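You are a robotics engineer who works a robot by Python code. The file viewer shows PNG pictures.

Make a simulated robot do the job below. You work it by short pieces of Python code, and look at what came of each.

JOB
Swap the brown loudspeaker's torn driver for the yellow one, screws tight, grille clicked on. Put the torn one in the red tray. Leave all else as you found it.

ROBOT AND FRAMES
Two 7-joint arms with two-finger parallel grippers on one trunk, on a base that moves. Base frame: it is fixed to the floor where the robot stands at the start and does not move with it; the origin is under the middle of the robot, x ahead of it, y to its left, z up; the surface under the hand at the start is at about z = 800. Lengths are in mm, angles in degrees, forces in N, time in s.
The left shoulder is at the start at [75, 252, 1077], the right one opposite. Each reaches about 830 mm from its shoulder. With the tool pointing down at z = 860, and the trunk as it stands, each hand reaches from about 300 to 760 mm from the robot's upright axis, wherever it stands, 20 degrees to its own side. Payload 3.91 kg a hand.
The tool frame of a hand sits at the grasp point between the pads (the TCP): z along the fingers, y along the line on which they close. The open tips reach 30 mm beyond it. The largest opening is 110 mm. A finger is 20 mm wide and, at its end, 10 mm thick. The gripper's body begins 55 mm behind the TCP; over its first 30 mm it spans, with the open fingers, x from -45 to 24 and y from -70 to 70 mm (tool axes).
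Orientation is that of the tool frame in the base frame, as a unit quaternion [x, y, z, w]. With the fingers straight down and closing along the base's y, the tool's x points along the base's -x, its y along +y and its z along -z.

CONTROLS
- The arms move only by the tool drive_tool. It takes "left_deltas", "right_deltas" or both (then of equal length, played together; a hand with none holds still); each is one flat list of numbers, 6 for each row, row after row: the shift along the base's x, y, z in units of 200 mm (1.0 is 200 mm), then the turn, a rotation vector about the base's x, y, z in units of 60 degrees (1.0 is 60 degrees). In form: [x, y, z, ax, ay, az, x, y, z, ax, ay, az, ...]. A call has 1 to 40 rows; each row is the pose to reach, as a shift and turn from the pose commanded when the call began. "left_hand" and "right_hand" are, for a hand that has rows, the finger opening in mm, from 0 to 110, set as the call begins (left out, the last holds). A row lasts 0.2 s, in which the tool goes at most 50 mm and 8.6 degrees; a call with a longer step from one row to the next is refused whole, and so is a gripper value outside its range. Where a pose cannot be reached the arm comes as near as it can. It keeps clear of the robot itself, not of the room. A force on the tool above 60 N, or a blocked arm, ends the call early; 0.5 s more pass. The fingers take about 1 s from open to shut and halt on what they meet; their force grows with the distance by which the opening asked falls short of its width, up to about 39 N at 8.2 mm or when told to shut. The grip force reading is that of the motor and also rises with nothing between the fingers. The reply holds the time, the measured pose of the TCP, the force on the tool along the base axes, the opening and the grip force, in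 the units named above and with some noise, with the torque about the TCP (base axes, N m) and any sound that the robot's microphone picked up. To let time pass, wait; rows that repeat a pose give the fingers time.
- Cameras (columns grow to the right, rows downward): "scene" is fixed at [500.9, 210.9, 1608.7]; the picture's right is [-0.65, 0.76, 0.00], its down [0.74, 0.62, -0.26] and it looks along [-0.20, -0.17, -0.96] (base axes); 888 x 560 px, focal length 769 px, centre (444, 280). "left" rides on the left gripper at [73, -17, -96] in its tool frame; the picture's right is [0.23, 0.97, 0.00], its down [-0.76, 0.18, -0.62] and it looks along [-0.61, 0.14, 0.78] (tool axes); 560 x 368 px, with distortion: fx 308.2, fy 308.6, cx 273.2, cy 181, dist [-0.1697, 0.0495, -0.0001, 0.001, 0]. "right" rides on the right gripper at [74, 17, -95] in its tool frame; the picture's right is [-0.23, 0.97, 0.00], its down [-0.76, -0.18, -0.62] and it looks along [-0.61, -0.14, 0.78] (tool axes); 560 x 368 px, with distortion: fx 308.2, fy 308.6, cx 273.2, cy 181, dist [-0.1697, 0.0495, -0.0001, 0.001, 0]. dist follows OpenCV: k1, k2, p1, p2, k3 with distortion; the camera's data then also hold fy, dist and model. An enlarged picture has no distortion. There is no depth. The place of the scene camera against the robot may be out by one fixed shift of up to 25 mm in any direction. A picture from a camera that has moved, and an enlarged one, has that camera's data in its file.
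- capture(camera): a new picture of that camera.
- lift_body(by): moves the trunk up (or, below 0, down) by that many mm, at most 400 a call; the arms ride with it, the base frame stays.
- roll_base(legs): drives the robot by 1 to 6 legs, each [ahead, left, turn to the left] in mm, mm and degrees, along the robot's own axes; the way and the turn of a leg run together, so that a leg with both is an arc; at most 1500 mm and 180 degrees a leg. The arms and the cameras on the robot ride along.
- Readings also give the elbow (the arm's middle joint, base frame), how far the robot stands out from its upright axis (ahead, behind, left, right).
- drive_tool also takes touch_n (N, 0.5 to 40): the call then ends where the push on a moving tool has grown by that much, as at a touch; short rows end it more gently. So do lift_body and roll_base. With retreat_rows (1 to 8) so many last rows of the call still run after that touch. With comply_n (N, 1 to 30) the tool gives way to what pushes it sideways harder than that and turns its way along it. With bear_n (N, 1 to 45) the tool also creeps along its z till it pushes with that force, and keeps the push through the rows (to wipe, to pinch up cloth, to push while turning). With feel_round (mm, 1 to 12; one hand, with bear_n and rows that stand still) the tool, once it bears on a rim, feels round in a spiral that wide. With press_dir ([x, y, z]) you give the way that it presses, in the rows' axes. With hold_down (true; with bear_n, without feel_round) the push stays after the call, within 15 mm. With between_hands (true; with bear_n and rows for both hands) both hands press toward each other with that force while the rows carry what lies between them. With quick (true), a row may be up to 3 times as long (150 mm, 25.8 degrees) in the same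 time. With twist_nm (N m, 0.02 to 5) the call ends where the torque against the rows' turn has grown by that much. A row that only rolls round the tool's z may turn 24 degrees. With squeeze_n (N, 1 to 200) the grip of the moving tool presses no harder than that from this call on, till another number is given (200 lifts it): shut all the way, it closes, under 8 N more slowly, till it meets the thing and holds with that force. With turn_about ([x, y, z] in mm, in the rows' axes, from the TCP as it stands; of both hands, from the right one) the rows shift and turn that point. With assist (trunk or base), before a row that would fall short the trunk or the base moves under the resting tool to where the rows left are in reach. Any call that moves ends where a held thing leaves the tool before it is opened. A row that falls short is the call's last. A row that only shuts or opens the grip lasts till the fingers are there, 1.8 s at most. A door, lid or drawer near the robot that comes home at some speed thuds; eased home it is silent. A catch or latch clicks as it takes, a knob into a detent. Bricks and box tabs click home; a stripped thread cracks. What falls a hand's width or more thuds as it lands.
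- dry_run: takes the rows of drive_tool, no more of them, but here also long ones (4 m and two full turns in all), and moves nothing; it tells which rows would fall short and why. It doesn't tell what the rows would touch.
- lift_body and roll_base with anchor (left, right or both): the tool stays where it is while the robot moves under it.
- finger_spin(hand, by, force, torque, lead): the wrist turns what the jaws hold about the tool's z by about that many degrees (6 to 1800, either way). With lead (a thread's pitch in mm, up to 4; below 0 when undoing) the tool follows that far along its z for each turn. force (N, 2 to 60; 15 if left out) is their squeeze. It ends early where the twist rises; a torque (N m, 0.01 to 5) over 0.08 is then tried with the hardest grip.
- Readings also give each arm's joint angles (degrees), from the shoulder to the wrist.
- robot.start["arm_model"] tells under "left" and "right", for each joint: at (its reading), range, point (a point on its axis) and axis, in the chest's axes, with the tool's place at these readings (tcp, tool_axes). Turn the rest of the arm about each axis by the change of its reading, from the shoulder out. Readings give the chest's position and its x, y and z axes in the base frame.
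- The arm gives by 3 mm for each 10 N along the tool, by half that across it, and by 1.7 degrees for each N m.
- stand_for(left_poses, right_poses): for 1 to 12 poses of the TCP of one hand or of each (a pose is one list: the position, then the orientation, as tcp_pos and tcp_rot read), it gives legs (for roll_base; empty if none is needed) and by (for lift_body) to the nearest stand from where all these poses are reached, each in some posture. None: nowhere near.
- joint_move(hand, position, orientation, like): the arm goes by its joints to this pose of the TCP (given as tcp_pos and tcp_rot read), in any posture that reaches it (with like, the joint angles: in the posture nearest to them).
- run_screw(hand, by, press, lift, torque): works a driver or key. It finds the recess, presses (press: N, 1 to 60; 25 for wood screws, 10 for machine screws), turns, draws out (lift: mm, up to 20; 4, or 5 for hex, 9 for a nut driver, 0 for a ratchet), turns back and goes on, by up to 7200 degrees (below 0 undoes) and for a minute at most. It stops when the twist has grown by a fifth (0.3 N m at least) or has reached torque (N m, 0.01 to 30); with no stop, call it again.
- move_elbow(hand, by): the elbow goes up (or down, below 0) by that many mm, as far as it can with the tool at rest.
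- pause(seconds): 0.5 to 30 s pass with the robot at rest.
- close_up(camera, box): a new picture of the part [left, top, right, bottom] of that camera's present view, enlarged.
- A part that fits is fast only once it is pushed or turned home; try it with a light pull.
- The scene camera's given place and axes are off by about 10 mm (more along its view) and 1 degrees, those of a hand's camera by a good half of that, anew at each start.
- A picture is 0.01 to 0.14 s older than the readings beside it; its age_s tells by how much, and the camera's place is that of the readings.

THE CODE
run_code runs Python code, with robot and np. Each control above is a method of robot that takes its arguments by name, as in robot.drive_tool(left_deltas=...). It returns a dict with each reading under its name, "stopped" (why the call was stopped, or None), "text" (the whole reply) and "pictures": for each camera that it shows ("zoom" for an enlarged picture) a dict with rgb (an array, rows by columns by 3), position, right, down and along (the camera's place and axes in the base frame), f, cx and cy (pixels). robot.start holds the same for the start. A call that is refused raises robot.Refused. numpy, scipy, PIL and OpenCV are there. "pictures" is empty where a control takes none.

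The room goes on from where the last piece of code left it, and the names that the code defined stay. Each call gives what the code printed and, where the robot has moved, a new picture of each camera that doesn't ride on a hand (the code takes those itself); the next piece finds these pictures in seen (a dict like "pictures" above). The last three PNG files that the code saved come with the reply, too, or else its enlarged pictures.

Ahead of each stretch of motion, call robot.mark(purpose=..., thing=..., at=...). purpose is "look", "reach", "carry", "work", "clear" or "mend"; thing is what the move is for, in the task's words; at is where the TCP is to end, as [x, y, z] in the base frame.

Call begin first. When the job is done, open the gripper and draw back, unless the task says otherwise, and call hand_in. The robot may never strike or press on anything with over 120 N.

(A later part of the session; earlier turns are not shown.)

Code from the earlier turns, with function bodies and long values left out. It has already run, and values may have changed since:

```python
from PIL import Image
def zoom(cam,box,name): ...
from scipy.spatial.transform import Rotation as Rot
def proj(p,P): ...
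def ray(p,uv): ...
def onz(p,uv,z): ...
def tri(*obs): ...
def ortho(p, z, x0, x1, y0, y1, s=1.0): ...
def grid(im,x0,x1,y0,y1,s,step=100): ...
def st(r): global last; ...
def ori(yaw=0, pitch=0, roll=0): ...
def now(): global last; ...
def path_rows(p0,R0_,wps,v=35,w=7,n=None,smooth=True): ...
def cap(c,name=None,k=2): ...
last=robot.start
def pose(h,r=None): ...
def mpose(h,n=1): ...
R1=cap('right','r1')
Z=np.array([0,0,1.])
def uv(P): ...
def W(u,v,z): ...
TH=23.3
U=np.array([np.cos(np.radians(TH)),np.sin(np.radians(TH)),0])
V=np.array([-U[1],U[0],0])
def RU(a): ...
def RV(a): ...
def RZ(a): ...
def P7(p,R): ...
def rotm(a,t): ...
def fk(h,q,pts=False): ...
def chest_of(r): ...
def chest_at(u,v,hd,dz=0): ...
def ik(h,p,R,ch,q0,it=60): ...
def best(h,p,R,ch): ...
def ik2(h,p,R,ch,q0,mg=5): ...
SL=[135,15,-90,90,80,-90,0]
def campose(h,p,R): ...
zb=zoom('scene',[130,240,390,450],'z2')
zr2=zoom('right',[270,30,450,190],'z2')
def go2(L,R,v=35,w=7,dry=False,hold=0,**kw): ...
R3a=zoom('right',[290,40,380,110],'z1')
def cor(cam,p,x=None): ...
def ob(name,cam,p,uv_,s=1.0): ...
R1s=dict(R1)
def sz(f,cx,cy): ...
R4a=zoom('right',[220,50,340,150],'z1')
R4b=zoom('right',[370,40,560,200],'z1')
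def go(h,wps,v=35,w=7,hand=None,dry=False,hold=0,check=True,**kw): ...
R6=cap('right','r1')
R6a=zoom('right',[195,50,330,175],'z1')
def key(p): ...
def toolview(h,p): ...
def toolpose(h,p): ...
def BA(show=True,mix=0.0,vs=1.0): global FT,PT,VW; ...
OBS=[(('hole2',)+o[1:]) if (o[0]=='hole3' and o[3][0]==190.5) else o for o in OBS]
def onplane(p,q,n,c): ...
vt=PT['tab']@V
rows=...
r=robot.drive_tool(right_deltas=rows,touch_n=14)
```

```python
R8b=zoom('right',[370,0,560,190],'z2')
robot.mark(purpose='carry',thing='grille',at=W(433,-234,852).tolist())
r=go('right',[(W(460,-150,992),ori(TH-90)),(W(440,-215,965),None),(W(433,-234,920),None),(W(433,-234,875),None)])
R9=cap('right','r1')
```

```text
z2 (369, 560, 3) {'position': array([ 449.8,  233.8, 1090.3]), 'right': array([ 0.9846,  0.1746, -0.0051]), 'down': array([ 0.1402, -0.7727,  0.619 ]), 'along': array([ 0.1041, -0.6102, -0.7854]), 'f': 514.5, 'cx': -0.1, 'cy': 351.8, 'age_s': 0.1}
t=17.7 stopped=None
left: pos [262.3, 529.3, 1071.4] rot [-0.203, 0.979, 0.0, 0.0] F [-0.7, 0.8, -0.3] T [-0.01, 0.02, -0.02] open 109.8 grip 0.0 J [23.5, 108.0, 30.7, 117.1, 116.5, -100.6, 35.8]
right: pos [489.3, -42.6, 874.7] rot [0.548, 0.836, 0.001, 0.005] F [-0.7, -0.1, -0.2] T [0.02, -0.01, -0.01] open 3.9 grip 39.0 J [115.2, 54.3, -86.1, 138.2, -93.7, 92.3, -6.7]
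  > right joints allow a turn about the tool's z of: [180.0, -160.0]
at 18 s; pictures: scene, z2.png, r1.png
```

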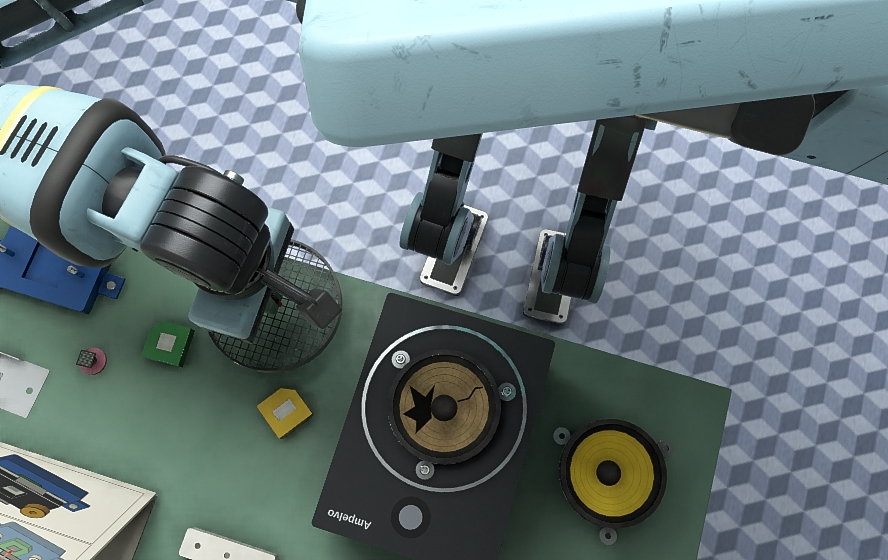

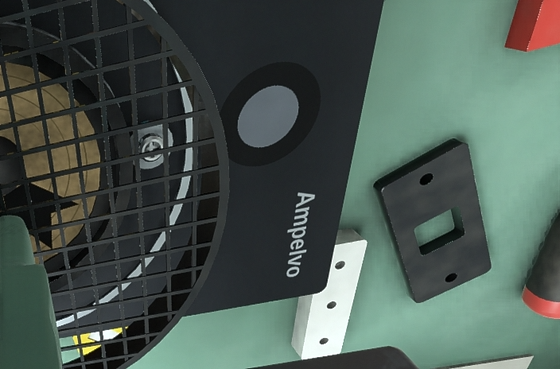

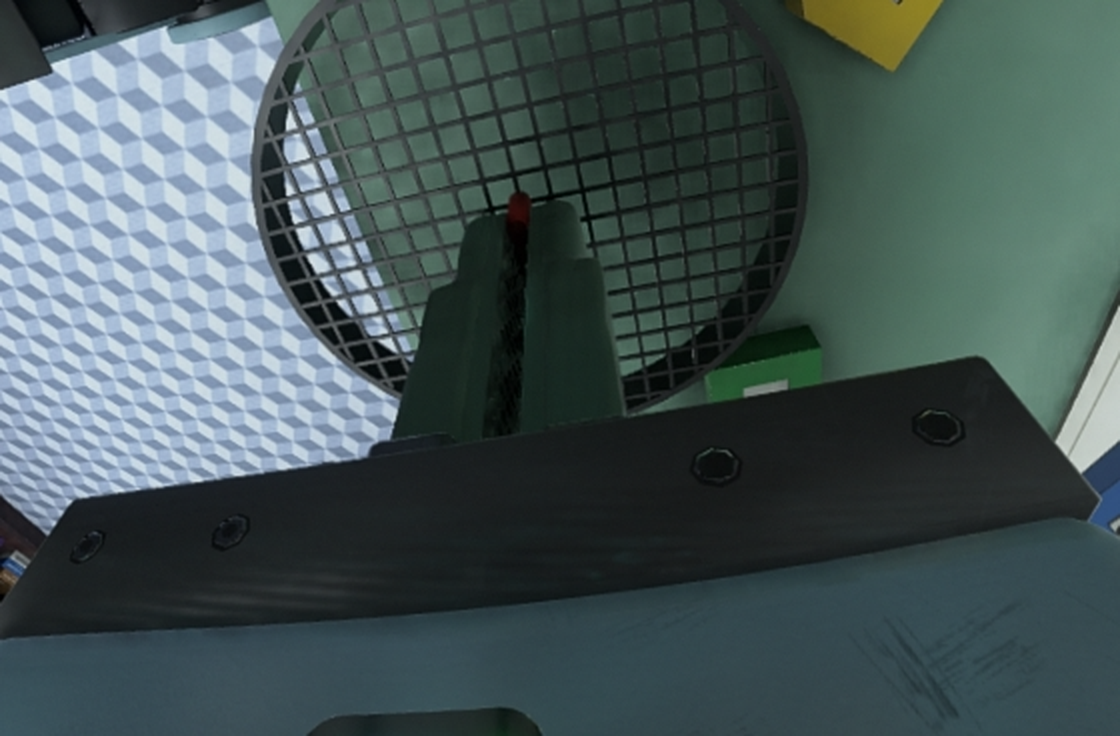

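```python
ob('tweeter','right',R8b,(268,116));ob('bhole','right',R8b,(426,179));ob('hole3','right',R8b,(340,265));ob('hole2','right',R8b,(332,304.5));ob('hole1','right',R8b,(324.5,341));ob('sC','right',R8b,(153,149),1.5)
r=go('right',[(W(437,-236,858),ori(TH-90)),(W(437,-236,842),None)],v=4,touch_n=3)
SA=zoom('scene',[380,340,420,378],'z1')
SB=zoom('scene',[488,374,528,410],'z2')
SC=zoom('scene',[405,452,445,488],'z3')
```

```text
t=19.9 stopped=stopped in row 9 (right hand): the force on the tool changed by as much as was asked; the commanded pose now lies on the row's line, as far along as the tool got
left: pos [262.2, 529.2, 1071.3] rot [-0.203, 0.979, 0.0, 0.0] F [-0.3, -0.1, -0.5] T [0.02, 0.02, 0.03] open 109.8 grip 0.0 J [23.5, 108.0, 30.7, 117.1, 116.5, -100.6, 35.8]
right: pos [496.9, -43.3, 852.8] rot [0.551, 0.835, -0.001, -0.001] F [0.2, 0.0, -0.5] T [0.02, 0.04, 0.01] open 3.9 grip 39.3 J [112.1, 54.8, -87.6, 136.5, -97.1, 90.3, -8.4]
  > right joints allow a turn about the tool's z of: [180.0, -160.0]
  > stopped in row 9 (right hand): the force on the tool changed by as much as was asked; the commanded pose now lies on the row's line, as far along as the tool got
z1 (560, 888, 3) {'position': array([ 500.9,  210.9, 1608.7]), 'right': array([-0.6464,  0.763 ,  0.    ]), 'down': array([ 0.7359,  0.6234, -0.2642]), 'along': array([-0.2016, -0.1708, -0.9645]), 'f': 11337.0, 'cx': 1092.4, 'cy': -884.2, 'age_s': 0.08}
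z2 (560, 888, 3) {'position': array([ 500.9,  210.9, 1608.7]), 'right': array([-0.6464,  0.763 ,  0.    ]), 'down': array([ 0.7359,  0.6234, -0.2642]), 'along': array([-0.2016, -0.1708, -0.9645]), 'f': 11966.8, 'cx': -551.6, 'cy': -1462.2, 'age_s': 0.08}
z3 (560, 888, 3) {'position': array([ 500.9,  210.9, 1608.7]), 'right': array([-0.6464,  0.763 ,  0.    ]), 'down': array([ 0.7359,  0.6234, -0.2642]), 'along': array([-0.2016, -0.1708, -0.9645]), 'f': 11966.8, 'cx': 739.6, 'cy': -2675.6, 'age_s': 0.08}
at 20 s; pictures: scene, z1.png, z2.png, z3.png
```

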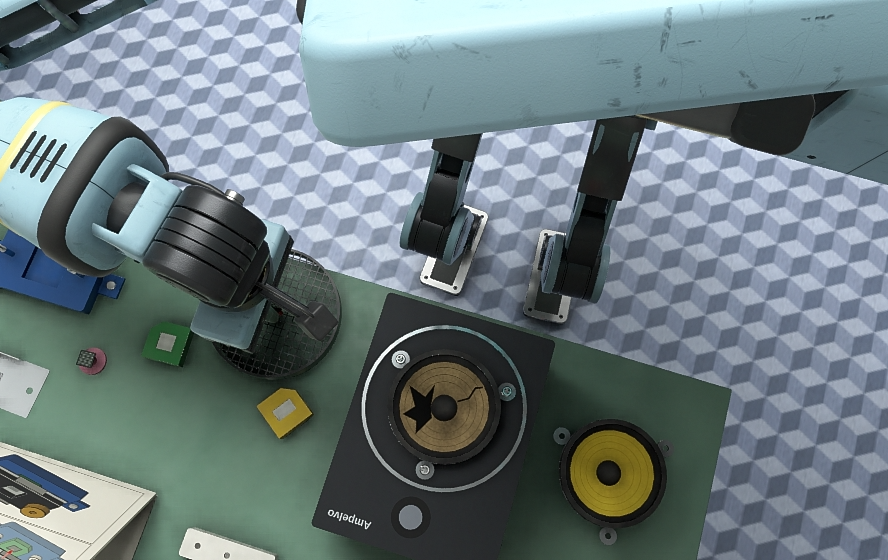

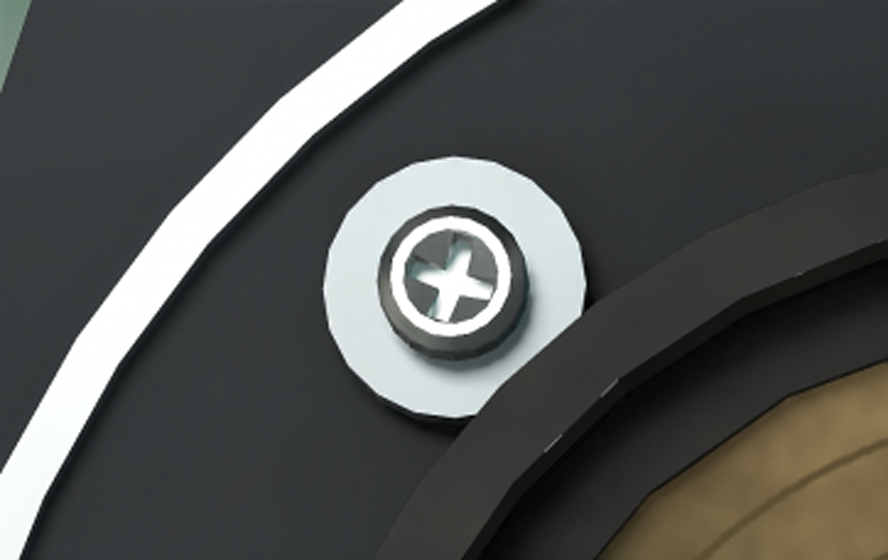

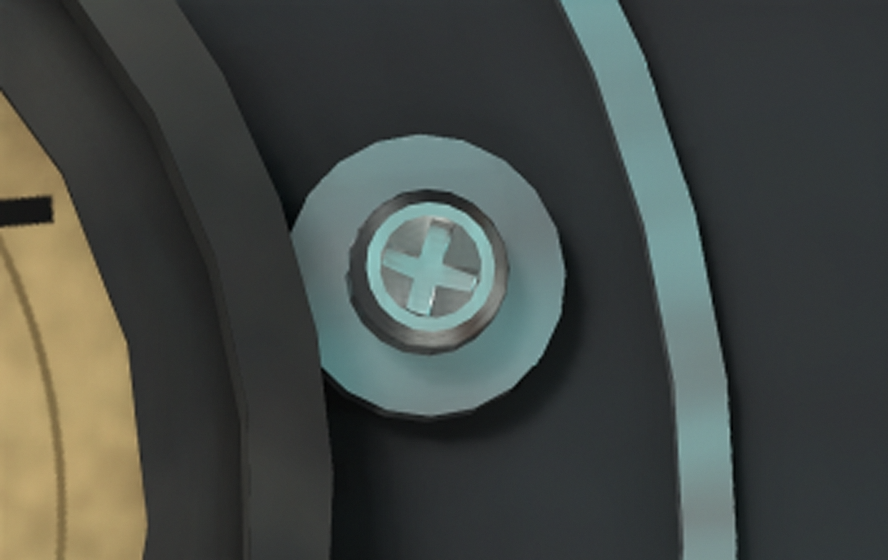

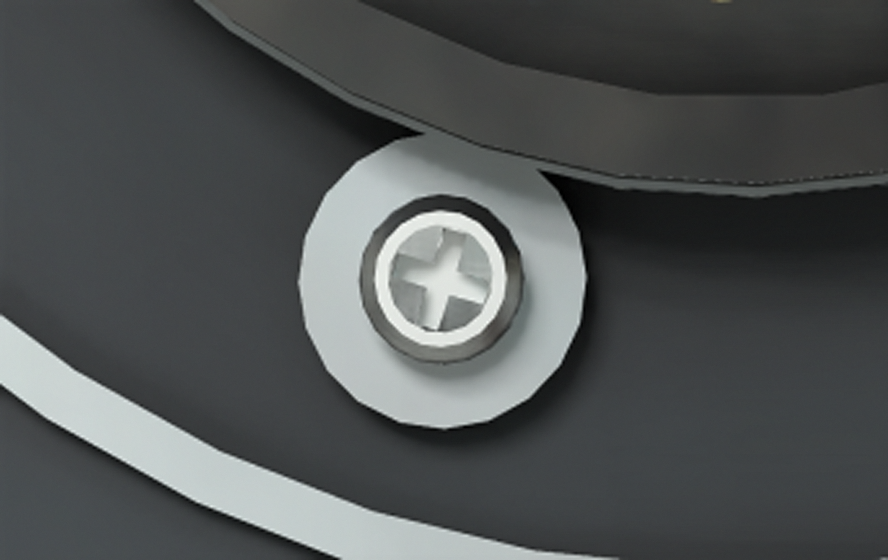

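```python
GR_PUT=pose('right')
OBS=[o for o in OBS if not (o[1]=='scene' and o[0] in('sA','sB','sC'))]
ob('sA','scene',SA,(451,276),2);ob('sB','scene',SB,(431,266.5),2);ob('sC','scene',SC,(441,279),2)
BA(True,0,0.7)
c=cor('right',toolview('right',R6))
for q in [(980,355),(75,500),(1100,500),(0,612)]: print(onplane(c,np.array(q)/2,np.array([1.,0,0]),24).round(1),onplane(c,np.array(q)/2,Z,-55).round(1))
for q in [(527,302),(765,251),(905,222)]: print('back edge',uv(onz(cor('right',R1),np.array(q)/2,800.5)))
for q in [(78,222),(373,154),(458,133)]: print('sd',uv(onz(cor('right',R1s),q,815)))
print(uv(tri((cor('right',R1s),(373,154)),(cor('right',R4b),(467,262)),(cor('right',zr2),(294,262)))[0]))
for q in [(487,114),(547,428)]: print('easel',uv(onplane(cor('right',R1),np.array(q)/2,V,-285)))
```

```text
cost 20.9 finger [-0.1   9.28 30.08  0.66]
scene [-10.31   9.29  19.16  -0.51  -0.32   0.26] [4.3  3.71 3.97 0.33 0.36 0.24]
left [ 0. -0.  0.  0.  0. -0.] [5.  5.  6.  0.6 0.6 0.6]
right [ 3.52  8.24 -0.7  -0.16  0.49 -0.16] [0.62 0.98 1.13 0.2  0.23 0.16]
bhole [706.9 169.3 809.8] [ 716.2 -124.1  809.8] [1.4 0.9 3. ] [0.4, 0.6, 1.0, 0.5, 0.9, 0.1]
easel [702.5  -8.1 806.2] [ 642.  -285.3  806.2] [1.8 1.4 3.3] [0.1, 0.3, 0.2, 0.2]
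green [ 590.2 -106.3  811. ] [ 500.1 -331.   811. ] [1.6 1.9 3.6] [0.3, 0.1, 0.1]
hole1 [709.4  59.1 816.1] [ 674.9 -226.3  816.1] [1.3 1.1 2.7] [0.5, 0.4, 0.3, 0.3, 0.4]
hole2 [697.2  86.8 816.4] [ 674.6 -196.1  816.4] [1.2 1.  2.7] [0.6, 0.5, 1.0, 0.4, 0.2, 0.7]
hole3 [685.6 114.1 816.6] [ 674.8 -166.4  816.6] [1.3 0.9 2.8] [0.1, 0.2, 0.1]
pin [ 585.5 -196.8  804.5] [ 459.9 -412.3  804.5] [2.1 3.1 4.6] [0.6, 0.6, 0.5]
red [715.8 259.5 815.7] [760.1 -44.8 815.7] [1.7 1.1 3.2] [0.1, 0.2, 0.3, 1.0, 0.6]
sA [456.6 104.1 912.2] [460.6 -85.  912.2] [0.7 0.8 1.9] [0.3, 0.7, 0.3, 0.1]
sB [418.4 194.3 914.1] [461.1  12.9 914.1] [0.8 0.8 3.8] [0.0, 0.0]
sC [515.4 182.6 913. ] [545.6 -36.2 913. ] [0.6 0.6 1.9] [1.0, 1.0, 1.0, 0.3, 0.2]
sdtip [756.9 295.  809.2] [811.8 -28.4 809.2] [2.9 1.8 4.1] [1.1, 1.3]
stencil [ 742.1 -228.2  784.3] [ 591.3 -503.2  784.3] [7.3 5.8 9.1] [0.7, 0.2, 0.6]
tab [463.6 160.6 937.5] [489.3 -35.8 937.5] [0.6 0.7 1.9] [0.1, 0.2, 0.3, 0.7]
tweeter [553.1 198.3 905.8] [586.4 -36.7 905.8] [0.6 0.6 1.8] [0.9, 0.7, 1.1, 1.2, 0.8, 0.3, 0.5, 0.4]
yellow [562.3  33.9 812.6] [ 529.9 -191.3  812.6] [0.9 1.  2.7] [0.5, 0.8, 0.5]
[ 380.  185. 1130.] [0.9 0.6 1. ]
[ 405.  207. 1110.] [-0.2  0.7 -0.5]
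[ 423.   42. 1150.] [-0.5  0.2 -0.1]
[ 425.   -5. 1160.] [ 0.1  0.  -0. ]
[ 445.  -34. 1154.] [ 0.5 -0.5  0. ]
[ 446.  230. 1072.] [ 0.1 -0.1  0.1]
[ 450.  234. 1090.] [-0.9 -1.1 -0.3]
[ 24.   53.  -57.3] [ 21.7  54.8 -55. ]
[ 24.  -51.9 -57.1] [ 21.9 -55.4 -55. ]
[ 24.   53.  -75.4] [-10.2  80.3 -55. ]
[ 24.  -51.7 -72.7] [ -2.7 -95.7 -55. ]
back edge [ 858.8 -321.1  800.5]
back edge [862.4 -93.2 800.5]
back edge [863.7  39.3 800.5]
sd [ 812.5 -231.4  815. ]
sd [ 813.6 -128.6  815. ]
sd [ 813.1 -100.3  815. ]
[ 810.5 -128.9  817.1]
easel [ 643.7 -285.   803.7]
easel [ 742.  -285.   993.7]
at 20 s; pictures: none, as the robot has not moved
```

```python
robot.mark(purpose='clear',thing='grille',at=(GR_PUT[0]+[0,0,45]).tolist())
r=robot.drive_tool(right_deltas=[0]*6,right_hand=40);st(r)
RSD=RV(-10)*ori(TH-90)
print(uv(RSD.apply([0,0,100])))
robot.mark(purpose='reach',thing='screwdriver',at=W(797,-155,900).tolist())
r=go('right',[(GR_PUT[0]+[0,0,35],None),(W(480,-232,915),None),(W(740,-170,915),RSD),(W(797,-155,900),RSD)],v=40)
R10=cap('right','r1')
R10a=zoom('right',[190,0,370,180],'z1')
SG=zoom('scene',[200,240,360,390],'z2')
```

```text
t=20.4 stopped=None
left: pos [262.2, 529.2, 1071.4] rot [-0.203, 0.979, 0.0, 0.0] F [-0.4, 0.6, -1.1] T [0.01, -0.03, 0.01] open 109.8 grip 0.1 J [23.5, 108.0, 30.7, 117.1, 116.5, -100.6, 35.8]
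right: pos [495.8, -43.5, 852.8] rot [0.551, 0.835, 0.0, -0.002] F [0.2, -0.1, -0.2] T [-0.02, 0.0, -0.02] open 40.1 grip 0.0 J [112.1, 55.0, -87.6, 136.7, -97.1, 90.3, -8.3]
  > right joints allow a turn about the tool's z of: [180.0, -160.0]
[ 17.4   0.  -98.5]
t=23.2 stopped=None
left: pos [262.2, 529.3, 1071.3] rot [-0.203, 0.979, 0.0, -0.001] F [0.1, -0.2, -0.8] T [0.02, 0.01, -0.03] open 109.8 grip 0.1 J [23.8, 108.2, 30.9, 116.9, 116.7, -100.9, 35.7]
right: pos [792.4, 173.0, 900.3] rot [0.548, 0.833, 0.069, 0.045] F [0.0, 0.9, 0.7] T [0.01, -0.04, -0.02] open 40.1 grip 0.1 J [120.7, 6.2, -84.0, 37.3, -100.1, 84.7, -58.9]
  > right joints allow a turn about the tool's z of: [230.0, -110.0]
z1 (369, 560, 3) {'position': array([763.5, 239.3, 994.7]), 'right': array([0.9717, 0.1705, 0.1632]), 'down': array([ 0.0442, -0.8103,  0.5843]), 'along': array([ 0.2319, -0.5606, -0.7949]), 'f': 585.9, 'cx': 266.0, 'cy': 370.8, 'age_s': 0.087}
z2 (560, 888, 3) {'position': array([ 500.9,  210.9, 1608.7]), 'right': array([-0.6464,  0.763 ,  0.    ]), 'down': array([ 0.7359,  0.6234, -0.2642]), 'along': array([-0.2016, -0.1708, -0.9645]), 'f': 2872.0, 'cx': 1056.3, 'cy': 149.3, 'age_s': 0.1}
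at 23 s; pictures: scene, r1.png, z1.png, z2.png
```

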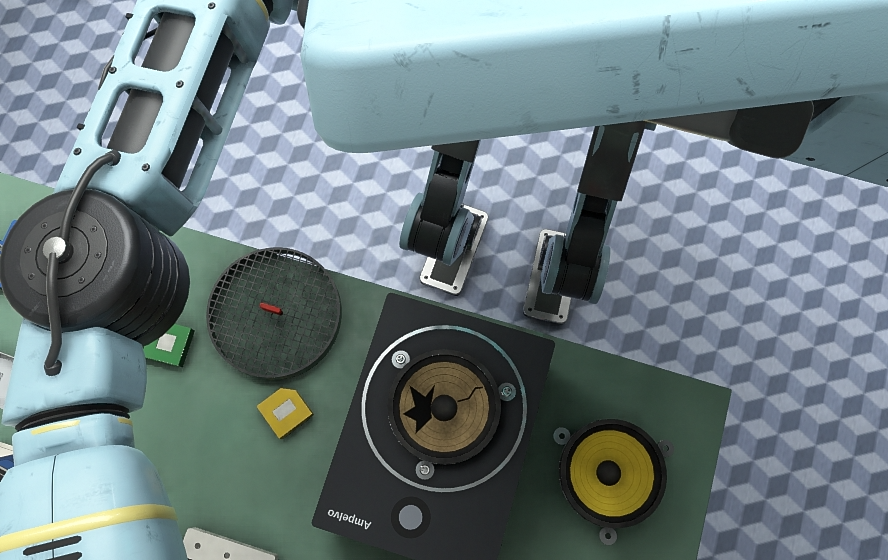

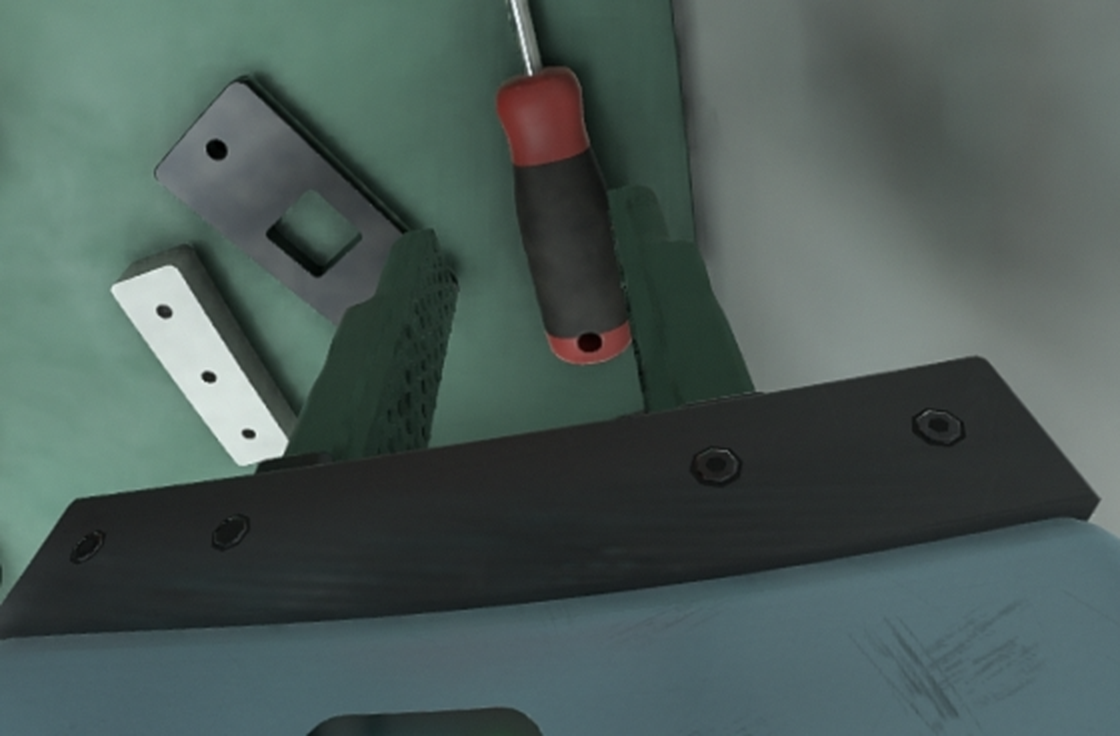

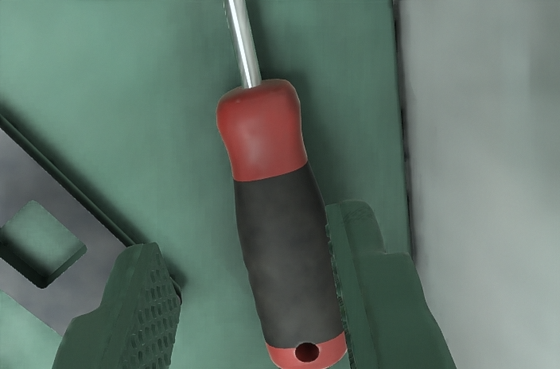

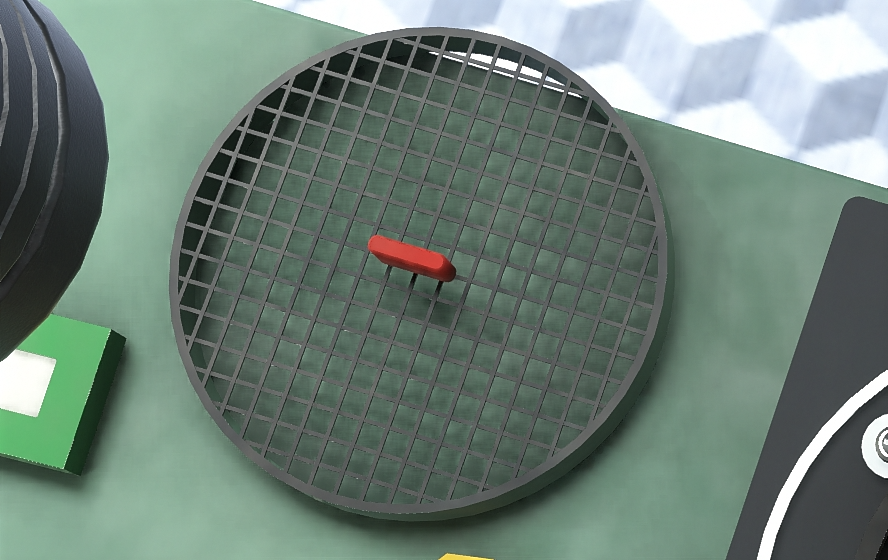

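```python
R10b=zoom('right',[45,60,160,240],'z1')
R10c=zoom('right',[230,20,340,190],'z2')
c=cor('right',R10a)
for a,b in [((228,0),(246,0)),((243,85),(261,82)),((217,115),(300,100)),((229,160),(303,145)),((233,180),(308,165)),((241,240),(326,222)),((267,345),(346,333))]:
    A=onz(c,a,815);B=onz(c,b,815);print(uv((A+B)/2),np.linalg.norm(A-B).round(1))
print(uv(tri((cor('right',R1s),(373,154)),(cor('right',R4b),(467,262)),(c,(252,87)))[0]))
print('hang hole',uv(tri((cor('right',R1s),(125,247)),(c,(307,351)))[0]))
print(uv(onz(c,(400,100),800.5)),last['chest position'],last['chest axes'])
print(toolpose('right',R10)[0]-pose('right')[0])
```

```text
z1 (369, 560, 3) {'position': array([763.5, 239.3, 994.7]), 'right': array([0.9717, 0.1705, 0.1632]), 'down': array([ 0.0442, -0.8103,  0.5843]), 'along': array([ 0.2319, -0.5606, -0.7949]), 'f': 563.8, 'cx': 613.6, 'cy': 249.4, 'age_s': 0.087}
z2 (369, 560, 3) {'position': array([763.5, 239.3, 994.7]), 'right': array([0.9717, 0.1705, 0.1632]), 'down': array([ 0.0442, -0.8103,  0.5843]), 'along': array([ 0.2319, -0.5606, -0.7949]), 'f': 635.6, 'cx': 254.3, 'cy': 350.3, 'age_s': 0.087}
[ 817.  -107.6  815. ] 4.9
[ 816.1 -128.7  815. ] 5.4
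[ 816.5 -135.6  815. ] 25.4
[ 815.7 -149.   815. ] 23.8
[ 815.8 -155.5  815. ] 24.6
[ 815.8 -176.2  815. ] 29.8
[ 815.4 -222.6  815. ] 31.6
[ 815.2 -129.6  814.5]
hang hole [ 813.  -216.9  830.3]
[ 864.7 -149.3  800.5] [133.4, 26.6, 1086.2] [[0.7834, 0.3376, -0.5218], [-0.3958, 0.9183, -0.0001], [0.4792, 0.2066, 0.8531]]
[-0.35582044 -1.38105706 -2.4043611 ]
at 23 s; pictures: z1.png, z2.png
```

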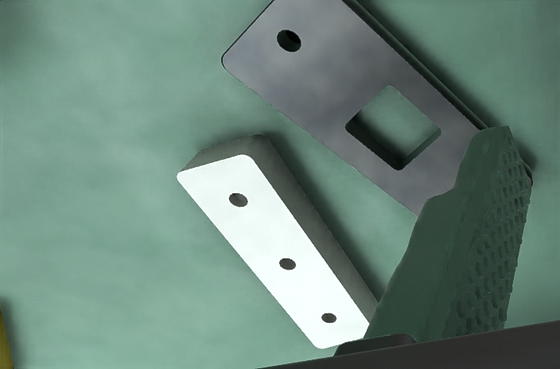

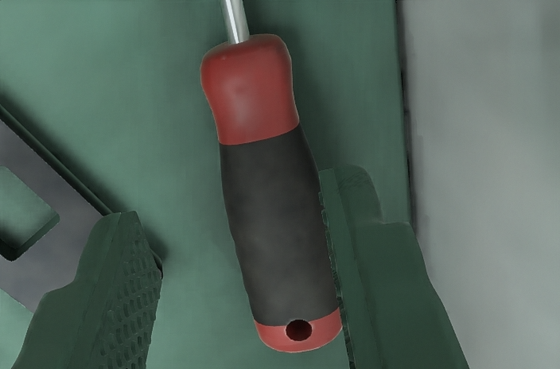

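```python
ob('hole3','right',R10b,(238,199.5));ob('hole2','right',R10b,(287.5,264));ob('hole1','right',R10b,(329,318));ob('bhole','right',R10b,(289,40.5))
def tp(h): return toolpose(h,cap(h))
def go(h,wps,v=35,w=7,hand=None,dry=False,hold=0,check=True,quiet=False,**kw):
    p0,R_=tp(h)
    rows=path_rows(p0,R_,wps,v,w)
    rows+=rows[-6:]*hold
    a={h+'_deltas':rows}
    if dry or check:
        r=robot.dry_run(**a)
        if dry: print(r['text']);return r
        if 'every row is in reach' not in r['text']: raise Exception(r['text'])
    if hand is not None: a[h+'_hand']=hand
    r=robot.drive_tool(**a,**kw); st(r,h); return r
def st(r,hs=None):
    global last
    last=r
    print(f"t={r['time_s']} stopped={r['stopped']}")
    for h in ([hs] if hs else ['left','right']):
        p,R=tp(h)
        print(f"{h}: cam-uv {uv(p)} z {uv(R.apply([0,0,100]))} read {r[h+'_tcp_pos']} F {r[h+'_ft_force']} T {r[h+'_ft_torque']} open {r[h+'_opening']} grip {r[h+'_grip_force']} J {r[h+'_joint angles']}")
    for l in r['text'].split('\n'):
        if not l.startswith(('left_','right_','chest','stands','trunk','time_s','robot x','stopped')): print('  >',l)
SD_GRASP=W(811.9,-148,837.5)
robot.mark(purpose='reach',thing='screwdriver',at=SD_GRASP.tolist())
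r=go('right',[(W(808,-148,862),RSD)],v=20)
r=go('right',[(SD_GRASP,RSD)],v=5,touch_n=4)
R11=cap('right','r1')
```

```text
t=24.1 stopped=None
right: cam-uv [ 808.7 -149.2  861.1] z [ 17.9  -0.6 -98.4] read [800.7, 184.0, 862.7] F [-0.2, 0.0, -0.9] T [-0.05, 0.02, -0.03] open 40.1 grip 0.1 J [118.1, -1.1, -84.7, 23.0, -100.8, 79.8, -65.5]
  > right joints allow a turn about the tool's z of: [240.0, -100.0]
t=25.9 stopped=None
right: cam-uv [ 809.2 -149.4  838.9] z [ 17.6   0.1 -98.4] read [802.5, 185.9, 840.6] F [0.3, -0.6, 0.1] T [0.0, 0.01, 0.02] open 40.1 grip 0.0 J [116.0, -6.7, -83.6, 11.1, -100.9, 76.5, -71.7]
  > right joints allow a turn about the tool's z of: [230.0, 0.0]
at 26 s; pictures: scene, r1.png
```

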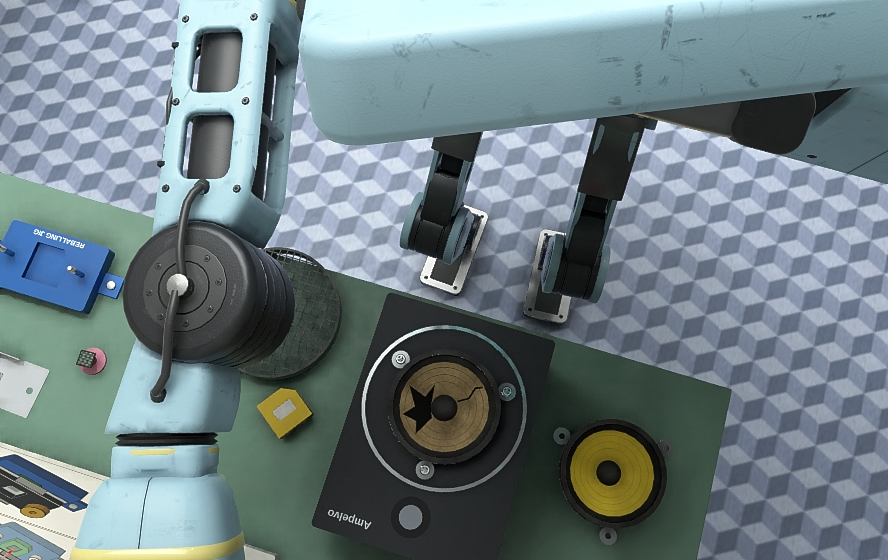

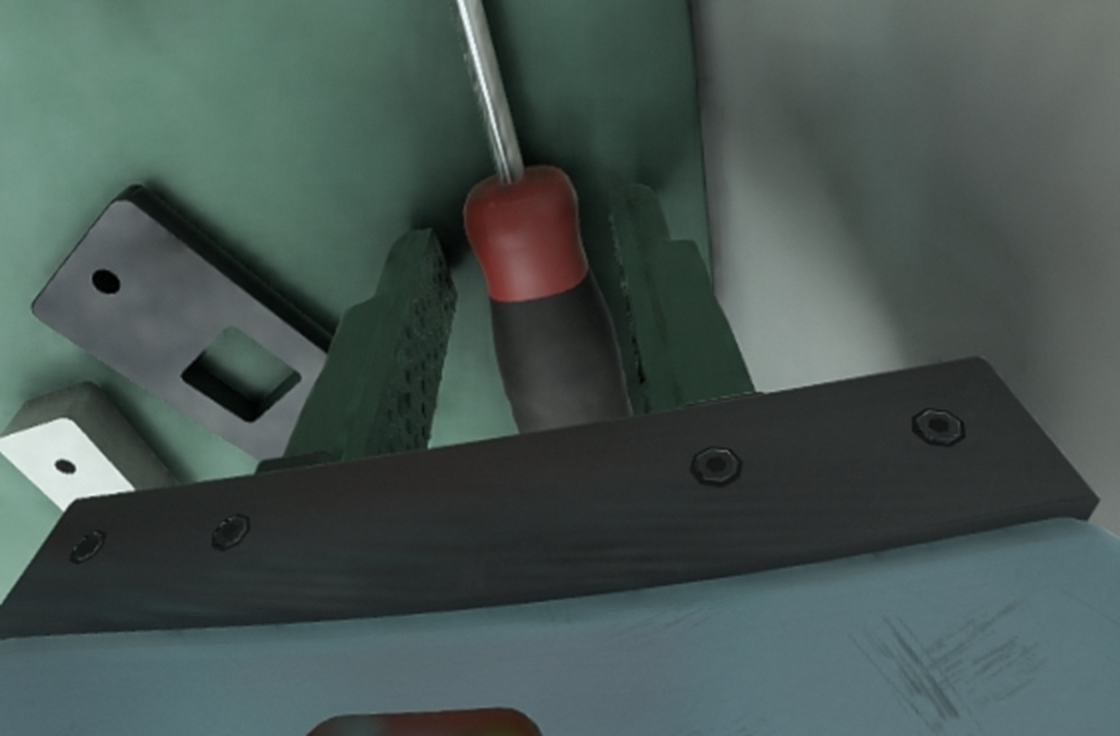

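```python
d=W(2,0.5,-1)/200
r=robot.drive_tool(right_deltas=list(d)+[0,0,0],right_hand=0);st(r,'right')
SD_PICK=tp('right')
R12=cap('right')
robot.mark(purpose='carry',thing='screwdriver',at=W(785,-149,910).tolist())
r=go('right',[(W(806,-149,865),RSD),(W(785,-149,910),RSD)],v=25)
R13=cap('right','r1')
def frame(x=None,z=None,y=None):
    z=z/np.linalg.norm(z)
    if x is None: x=np.cross(y,z)
    x=x-z*(x@z);x/=np.linalg.norm(x)
    return Rot.from_matrix(np.stack([x,np.cross(z,x),z],1))
ch=chest_of(last)
def ho(C,az,al):
    hdir=RZ(az).apply(U);a=hdir*np.cos(np.radians(al))-Z*np.sin(np.radians(al))
    zr=-hdir*np.sin(np.radians(al))-Z*np.cos(np.radians(al))
    return (C-23*zr,frame(x=a,z=zr)),(C-52*a,frame(y=zr,z=a)),a
for C,az,al in [(W(540,-40,1080),-45,45),(W(540,-40,1080),-60,60),(W(540,-40,1080),-135,90),(W(540,-40,1080),-90,90),(W(540,-40,1080),-180,90),(W(540,-40,1060),-30,30),(W(540,-40,1080),-135,60)]:
    Rp,Lp,a=ho(C,az,al);print(az,al,np.degrees((Rp[1]*RSD.inv()).magnitude()).round())
    for s in [[135,15,-90,90,-80,60,120],[135,15,-90,90,-80,60,-120]]:
        q,e=ik2('right',*Rp,ch,s);print('  R',q.round(),round(e,1))
    for dz in [0,70]:
        q,e=ik2('left',Lp[0]-dz*a,Lp[1],ch,SL);print('  L',q.round(),round(e,1))
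```

```text
t=26.5 stopped=None
right: cam-uv [ 809.4 -149.5  839. ] z [ 17.6   0.1 -98.4] read [802.6, 185.9, 840.7] F [0.7, 0.9, 0.3] T [0.0, -0.03, 0.0] open 25.7 grip 38.6 J [116.0, -6.6, -83.6, 11.1, -100.9, 76.5, -71.7]
  > right hand out of reach, approached as far as the arm can: row 1 (row 1: the arm is stretched; short by 4.0 mm and 0.0 degrees)
  > right joints allow a turn about the tool's z of: [240.0, -100.0]
t=27.8 stopped=stopped in row 5 (right hand): the held thing left the tool; the commanded pose is now the measured one
right: cam-uv [ 788.4 -146.4  907. ] z [ 17.9   0.  -98.4] read [780.9, 177.4, 906.3] F [0.7, -1.0, 0.9] T [0.04, 0.01, 0.0] open 0.0 grip 30.1 J [121.2, 8.0, -85.3, 42.9, -99.3, 84.6, -55.4]
  > right joints allow a turn about the tool's z of: [230.0, -110.0]
-45 45 143.0
  R [137.  23. -88.  78. -33.  90. 106.] 0.0
  R [  99.    6.  -24.  108.  -73.  110. -167.] 181.0
  L [132.  31. -66. 125.  79. -80. 142.] 0.0
  L [138.  35. -60. 127.  90. -84. 142.] 0.0
-60 60 159.0
  R [126.  32. -78.  89. -33.  75. 117.] 0.0
  R [ 165.   20. -140.   88. -159.  -71. -105.] 2.1
  L [137.  27. -70. 109. 100. -83. 117.] 0.0
  L [143.  29. -65. 106. 107. -89. 115.] 0.0
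-135 90 142.0
  R [ 148.   41. -118.  139.  -14.  -48.  119.] 24.5
  R [  78.   30.  -43.  139. -156.   54. -142.] 24.5
  L [ 152.    8.  -88.   80.  120. -101.   30.] 0.0
  L [ 159.    4.  -88.   68.  124. -108.   24.] 0.0
-90 90 173.0
  R [106.  49. -71. 116. -27.  27. 114.] 0.0
  R [ 144.   47. -118.  116. -141.  -30. -123.] 0.0
  L [ 152.    8.  -88.   80.  120. -101.   75.] 0.0
  L [ 159.    4.  -88.   68.  124. -108.   69.] 0.0
-180 90 114.0
  R [ 162.    0. -115.  136.   39. -110.  138.] 0.0
  R [ 162.    0. -115.  136. -141.  110.  -42.] 0.0
  L [ 152.    8.  -88.   80.  120. -101.  -15.] 0.0
  L [ 159.    4.  -88.   68.  124. -108.  -21.] 0.0
-30 30 125.0
  R [144.  16. -95.  76. -39.  96.  93.] 0.0
  R [ 106.    8.  -36.  112.  -70.  110. -167.] 228.3
  L [ 113.   21.  -58.  139.   45. -102.  158.] 0.1
  L [ 123.   19.  -51.  139.   64. -110.  164.] 27.6
-135 60 137.0
  R [ 165.   42. -126.  124.  -43.    5.  167.] 84.5
  R [ 130.   40.  -75.  135. -120.   64. -120.] 0.0
  L [139.  16. -80.  73. 132. -98.  23.] 0.0
  L [ 147.   12.  -84.   58.  138. -107.   16.] 0.0
at 28 s; pictures: scene, r1.png
```

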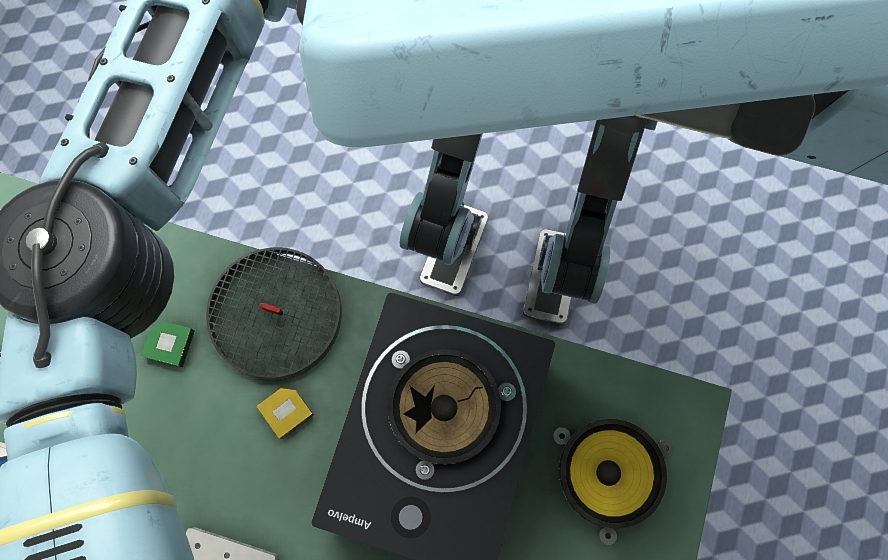

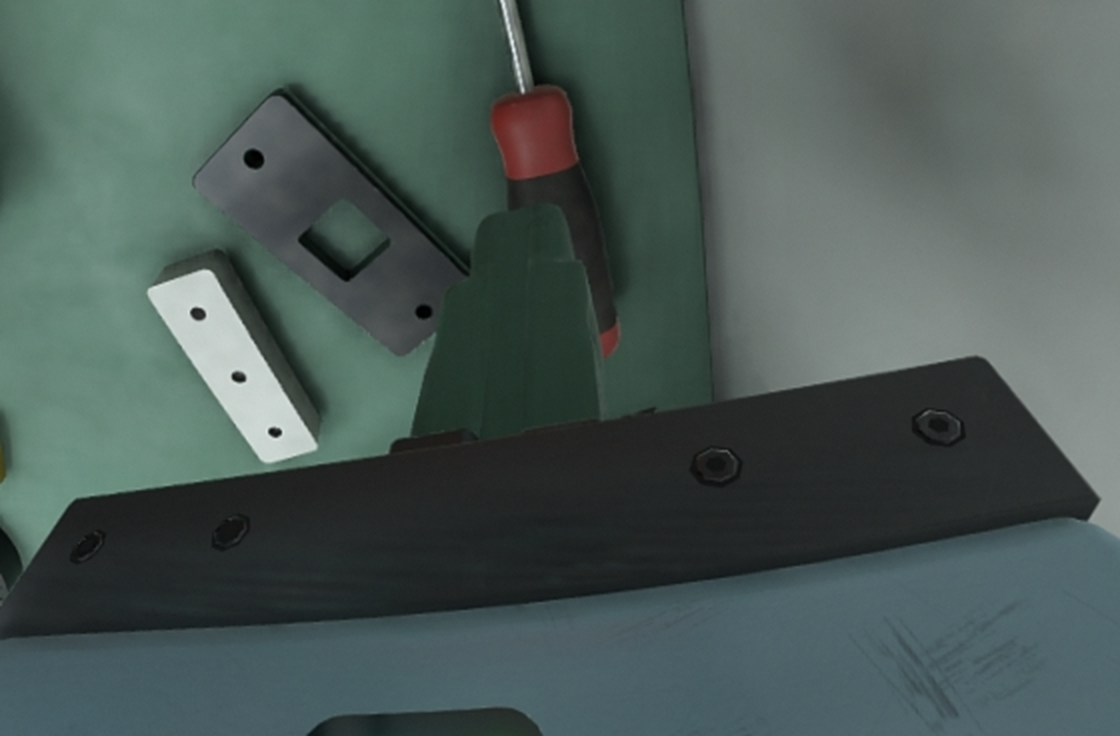

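```python
Image.fromarray(R12['rgb']).resize((1120,736),Image.LANCZOS).save('a.png')
R13a=zoom('right',[190,0,370,180],'z1')
R13b=zoom('right',[60,40,240,240],'z2')
print(last['chest position'],last['chest axes'],last['trunk travel left (down, up)'])
```

```text
z1 (369, 560, 3) {'position': array([ 752. ,  244.6, 1003.7]), 'right': array([0.9689, 0.1763, 0.1738]), 'down': array([ 0.0433, -0.812 ,  0.5821]), 'along': array([ 0.2438, -0.5565, -0.7943]), 'f': 585.9, 'cx': 266.0, 'cy': 370.8, 'age_s': 0.107}
z2 (369, 560, 3) {'position': array([ 752. ,  244.6, 1003.7]), 'right': array([0.9689, 0.1763, 0.1738]), 'down': array([ 0.0433, -0.812 ,  0.5821]), 'along': array([ 0.2438, -0.5565, -0.7943]), 'f': 509.9, 'cx': 506.3, 'cy': 262.1, 'age_s': 0.107}
[134.0, 26.9, 1088.1] [[0.7847, 0.3383, -0.5195], [-0.3959, 0.9183, -0.0001], [0.477, 0.2057, 0.8545]] [-341.0, 173.0]
at 28 s; pictures: a.png, z1.png, z2.png
```

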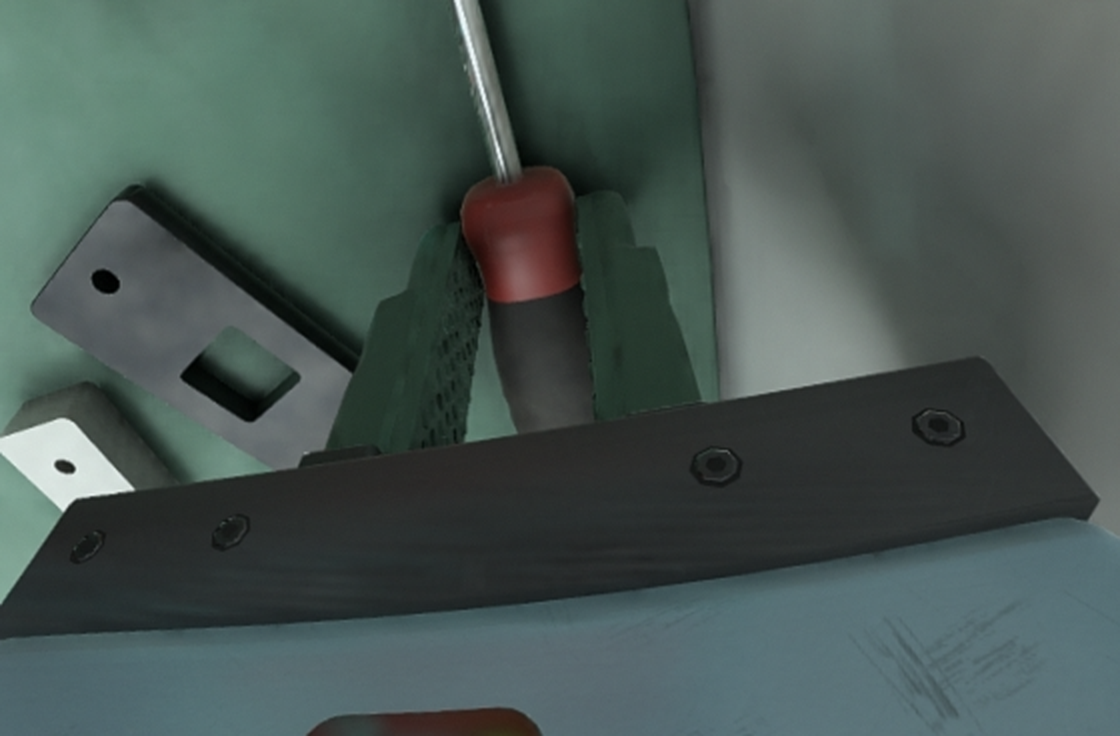

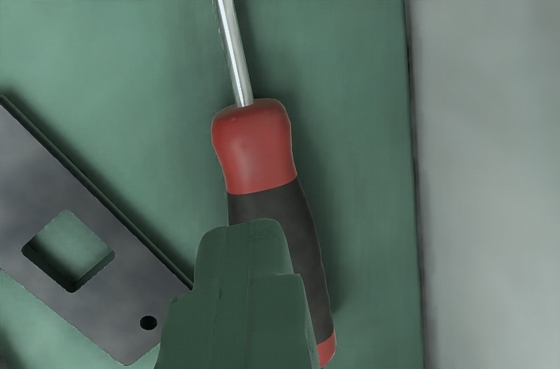

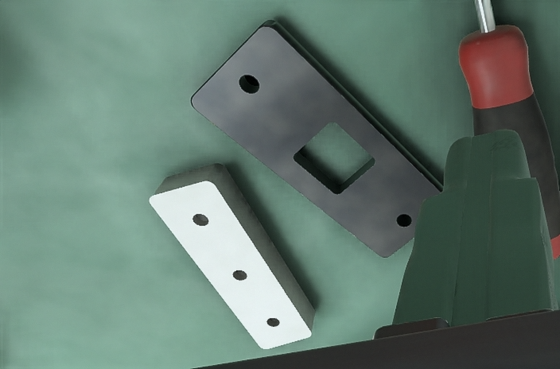

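```python
ob('hole3','right',R13b,(200.5,219.5));ob('hole2','right',R13b,(239.5,275));ob('hole1','right',R13b,(273,322));ob('bhole','right',R13b,(249,84))
ob('bhole','right',R11,(52.8,140.5),.5);ob('hole3','right',R11,(32.5,233),.5)
ob('entry','right',R11,(255.5,90),1);ob('entry','right',R10a,(252,86),1.5);ob('entry','right',R1s,(373,154),3);ob('entry','right',R4b,(467,262),2)
BA(True,0,0.7)
c=cor('right',R13a)
for a,b in [((216,0),(233,0)),((236,105),(253,102)),((211,135),(291,120)),((227,193),(298,179))]:
    A=onz(c,a,814);B=onz(c,b,814);print(uv((A+B)/2),np.linalg.norm(A-B).round(1))
c=cor('right',R12)
for a,b in [((462,215),(577,195)),((488,298),(582,284))]:
    A=onz(c,np.array(a)/2,814);B=onz(c,np.array(b)/2,814);print(uv((A+B)/2),np.linalg.norm(A-B).round(1))
```

```text
cost 25.4 finger [-1.000e-02  9.310e+00  3.001e+01  6.800e-01]
scene [-10.35   9.69  16.72  -0.45  -0.31   0.2 ] [4.25 3.59 3.07 0.31 0.35 0.2 ]
left [-0.  0.  0. -0.  0. -0.] [5.  5.  6.  0.6 0.6 0.6]
right [ 3.73  8.19 -0.91 -0.17  0.43 -0.29] [0.44 0.94 1.04 0.17 0.14 0.11]
bhole [708.1 169.5 807.7] [ 717.4 -124.4  807.7] [0.5 0.6 1.5] [0.6, 0.4, 1.1, 0.5, 0.8, 0.3, 0.2, 0.7, 0.5]
easel [703.5  -8.7 804.8] [ 642.7 -286.3  804.8] [1.5 0.8 2.7] [0.0, 0.3, 0.2, 0.2]
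entry [800.3 203.2 813.3] [ 815.4 -129.9  813.3] [0.7 0.8 2.1] [0.3, 0.4, 0.5, 0.3]
green [ 590.8 -107.3  809.8] [ 500.2 -332.3  809.8] [1.3 1.4 3.2] [0.3, 0.1, 0.1]
hole1 [710.4  58.9 814.5] [ 675.7 -226.9  814.5] [0.6 0.7 1.5] [0.4, 0.1, 0.1, 0.5, 0.4, 0.6, 0.2]
hole2 [698.4  86.5 814.4] [ 675.6 -196.8  814.4] [0.5 0.6 1.5] [0.4, 0.5, 1.2, 0.5, 0.4, 0.6, 0.3, 0.2]
hole3 [686.7 114.2 814.5] [ 675.8 -166.8  814.5] [0.5 0.6 1.5] [0.3, 0.4, 0.3, 0.2, 0.1, 0.2]
pin [ 586.1 -198.2  803.6] [ 459.9 -413.9  803.6] [1.8 2.6 4.3] [0.6, 0.5, 0.4]
red [716.8 260.1 813.7] [761.3 -44.6 813.7] [1.2 0.9 2. ] [0.2, 0.2, 0.3, 1.1, 0.6]
sA [456.6 103.9 911.6] [460.4 -85.2 911.6] [0.6 0.7 1.8] [0.3, 0.7, 0.4, 0.1]
sB [418.1 194.4 913.7] [460.9  13.2 913.7] [0.8 0.7 3.8] [0.1, 0.0]
sC [515.6 182.8 912.1] [545.8 -36.1 912.1] [0.6 0.6 1.7] [0.9, 1.0, 1.1, 0.3, 0.2]
sdtip [758.1 295.8 806.9] [813.3 -28.2 806.9] [2.4 1.6 3. ] [1.1, 1.3]
stencil [ 743.4 -229.8  783.3] [ 591.9 -505.2  783.3] [7.2 5.5 9. ] [0.7, 0.3, 0.6]
tab [463.5 160.7 937. ] [489.3 -35.8 937. ] [0.6 0.6 1.8] [0.1, 0.2, 0.3, 0.7]
tweeter [553.4 198.5 904.7] [586.8 -36.5 904.7] [0.5 0.6 1.4] [0.6, 1.1, 1.4, 1.2, 0.7, 0.4, 0.3, 0.5]
yellow [562.7  33.4 811.4] [ 530.  -191.9  811.4] [0.8 0.7 2.1] [0.5, 0.9, 0.5]
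[ 380.  185. 1130.] [0.9 0.7 1. ]
[ 405.  207. 1110.] [-0.2  0.8 -0.5]
[ 423.   42. 1150.] [-0.4  0.3 -0.3]
[ 425.   -5. 1160.] [ 0.2 -0.2  0. ]
[ 445.  -34. 1154.] [ 0.5 -0.6 -0.1]
[ 446.  230. 1072.] [0.  0.  0.1]
[ 450.  234. 1090.] [-0.8 -0.9 -0.3]
[ 752.  245. 1004.] [-0.3 -0.8  0.3]
[764. 239. 995.] [-0.2 -0.5  0.4]
[773. 250. 936.] [ 0.4  1.3 -0.4]
[808.2 -98.3 814. ] 4.9
[ 807.3 -126.4  814. ] 5.5
[ 807.7 -133.9  814. ] 26.3
[ 807.1 -153.5  814. ] 24.9
[ 815. -137.  814.] 25.9
[ 813.2 -159.4  814. ] 23.1
at 28 s; pictures: none, as the robot has not moved
```

```python
RSD=RV(-5)*ori(TH-90)
SD_GRASP=W(805.8,-147,831)
robot.mark(purpose='mend',thing='screwdriver',at=SD_GRASP.tolist())
r=robot.roll_base(legs=[[35,0,0]],anchor='right');st(r,'right')
r=go('right',[(W(802.5,-147,868),RSD)],v=14,hand=36)
R14=cap('right','r1')
```

```text
t=29.4 stopped=None
right: cam-uv [ 786.2 -149.4  907.7] z [ 17.8   0.1 -98.4] read [780.8, 175.9, 907.6] F [0.3, -0.4, 0.1] T [0.0, 0.0, 0.01] open 0.0 grip 30.2 J [120.8, 15.5, -85.5, 60.2, -99.7, 86.1, -45.8]
t=30.8 stopped=None
right: cam-uv [ 802.4 -145.6  867. ] z [  9.1   0.2 -99.6] read [794.9, 184.9, 867.1] F [0.4, 0.4, 0.3] T [-0.03, -0.01, -0.01] open 35.9 grip 0.0 J [117.8, 8.4, -85.8, 44.1, -97.9, 85.7, -54.1]
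  > right joints allow a turn about the tool's z of: [230.0, -110.0]
at 31 s; pictures: scene, r1.png
```

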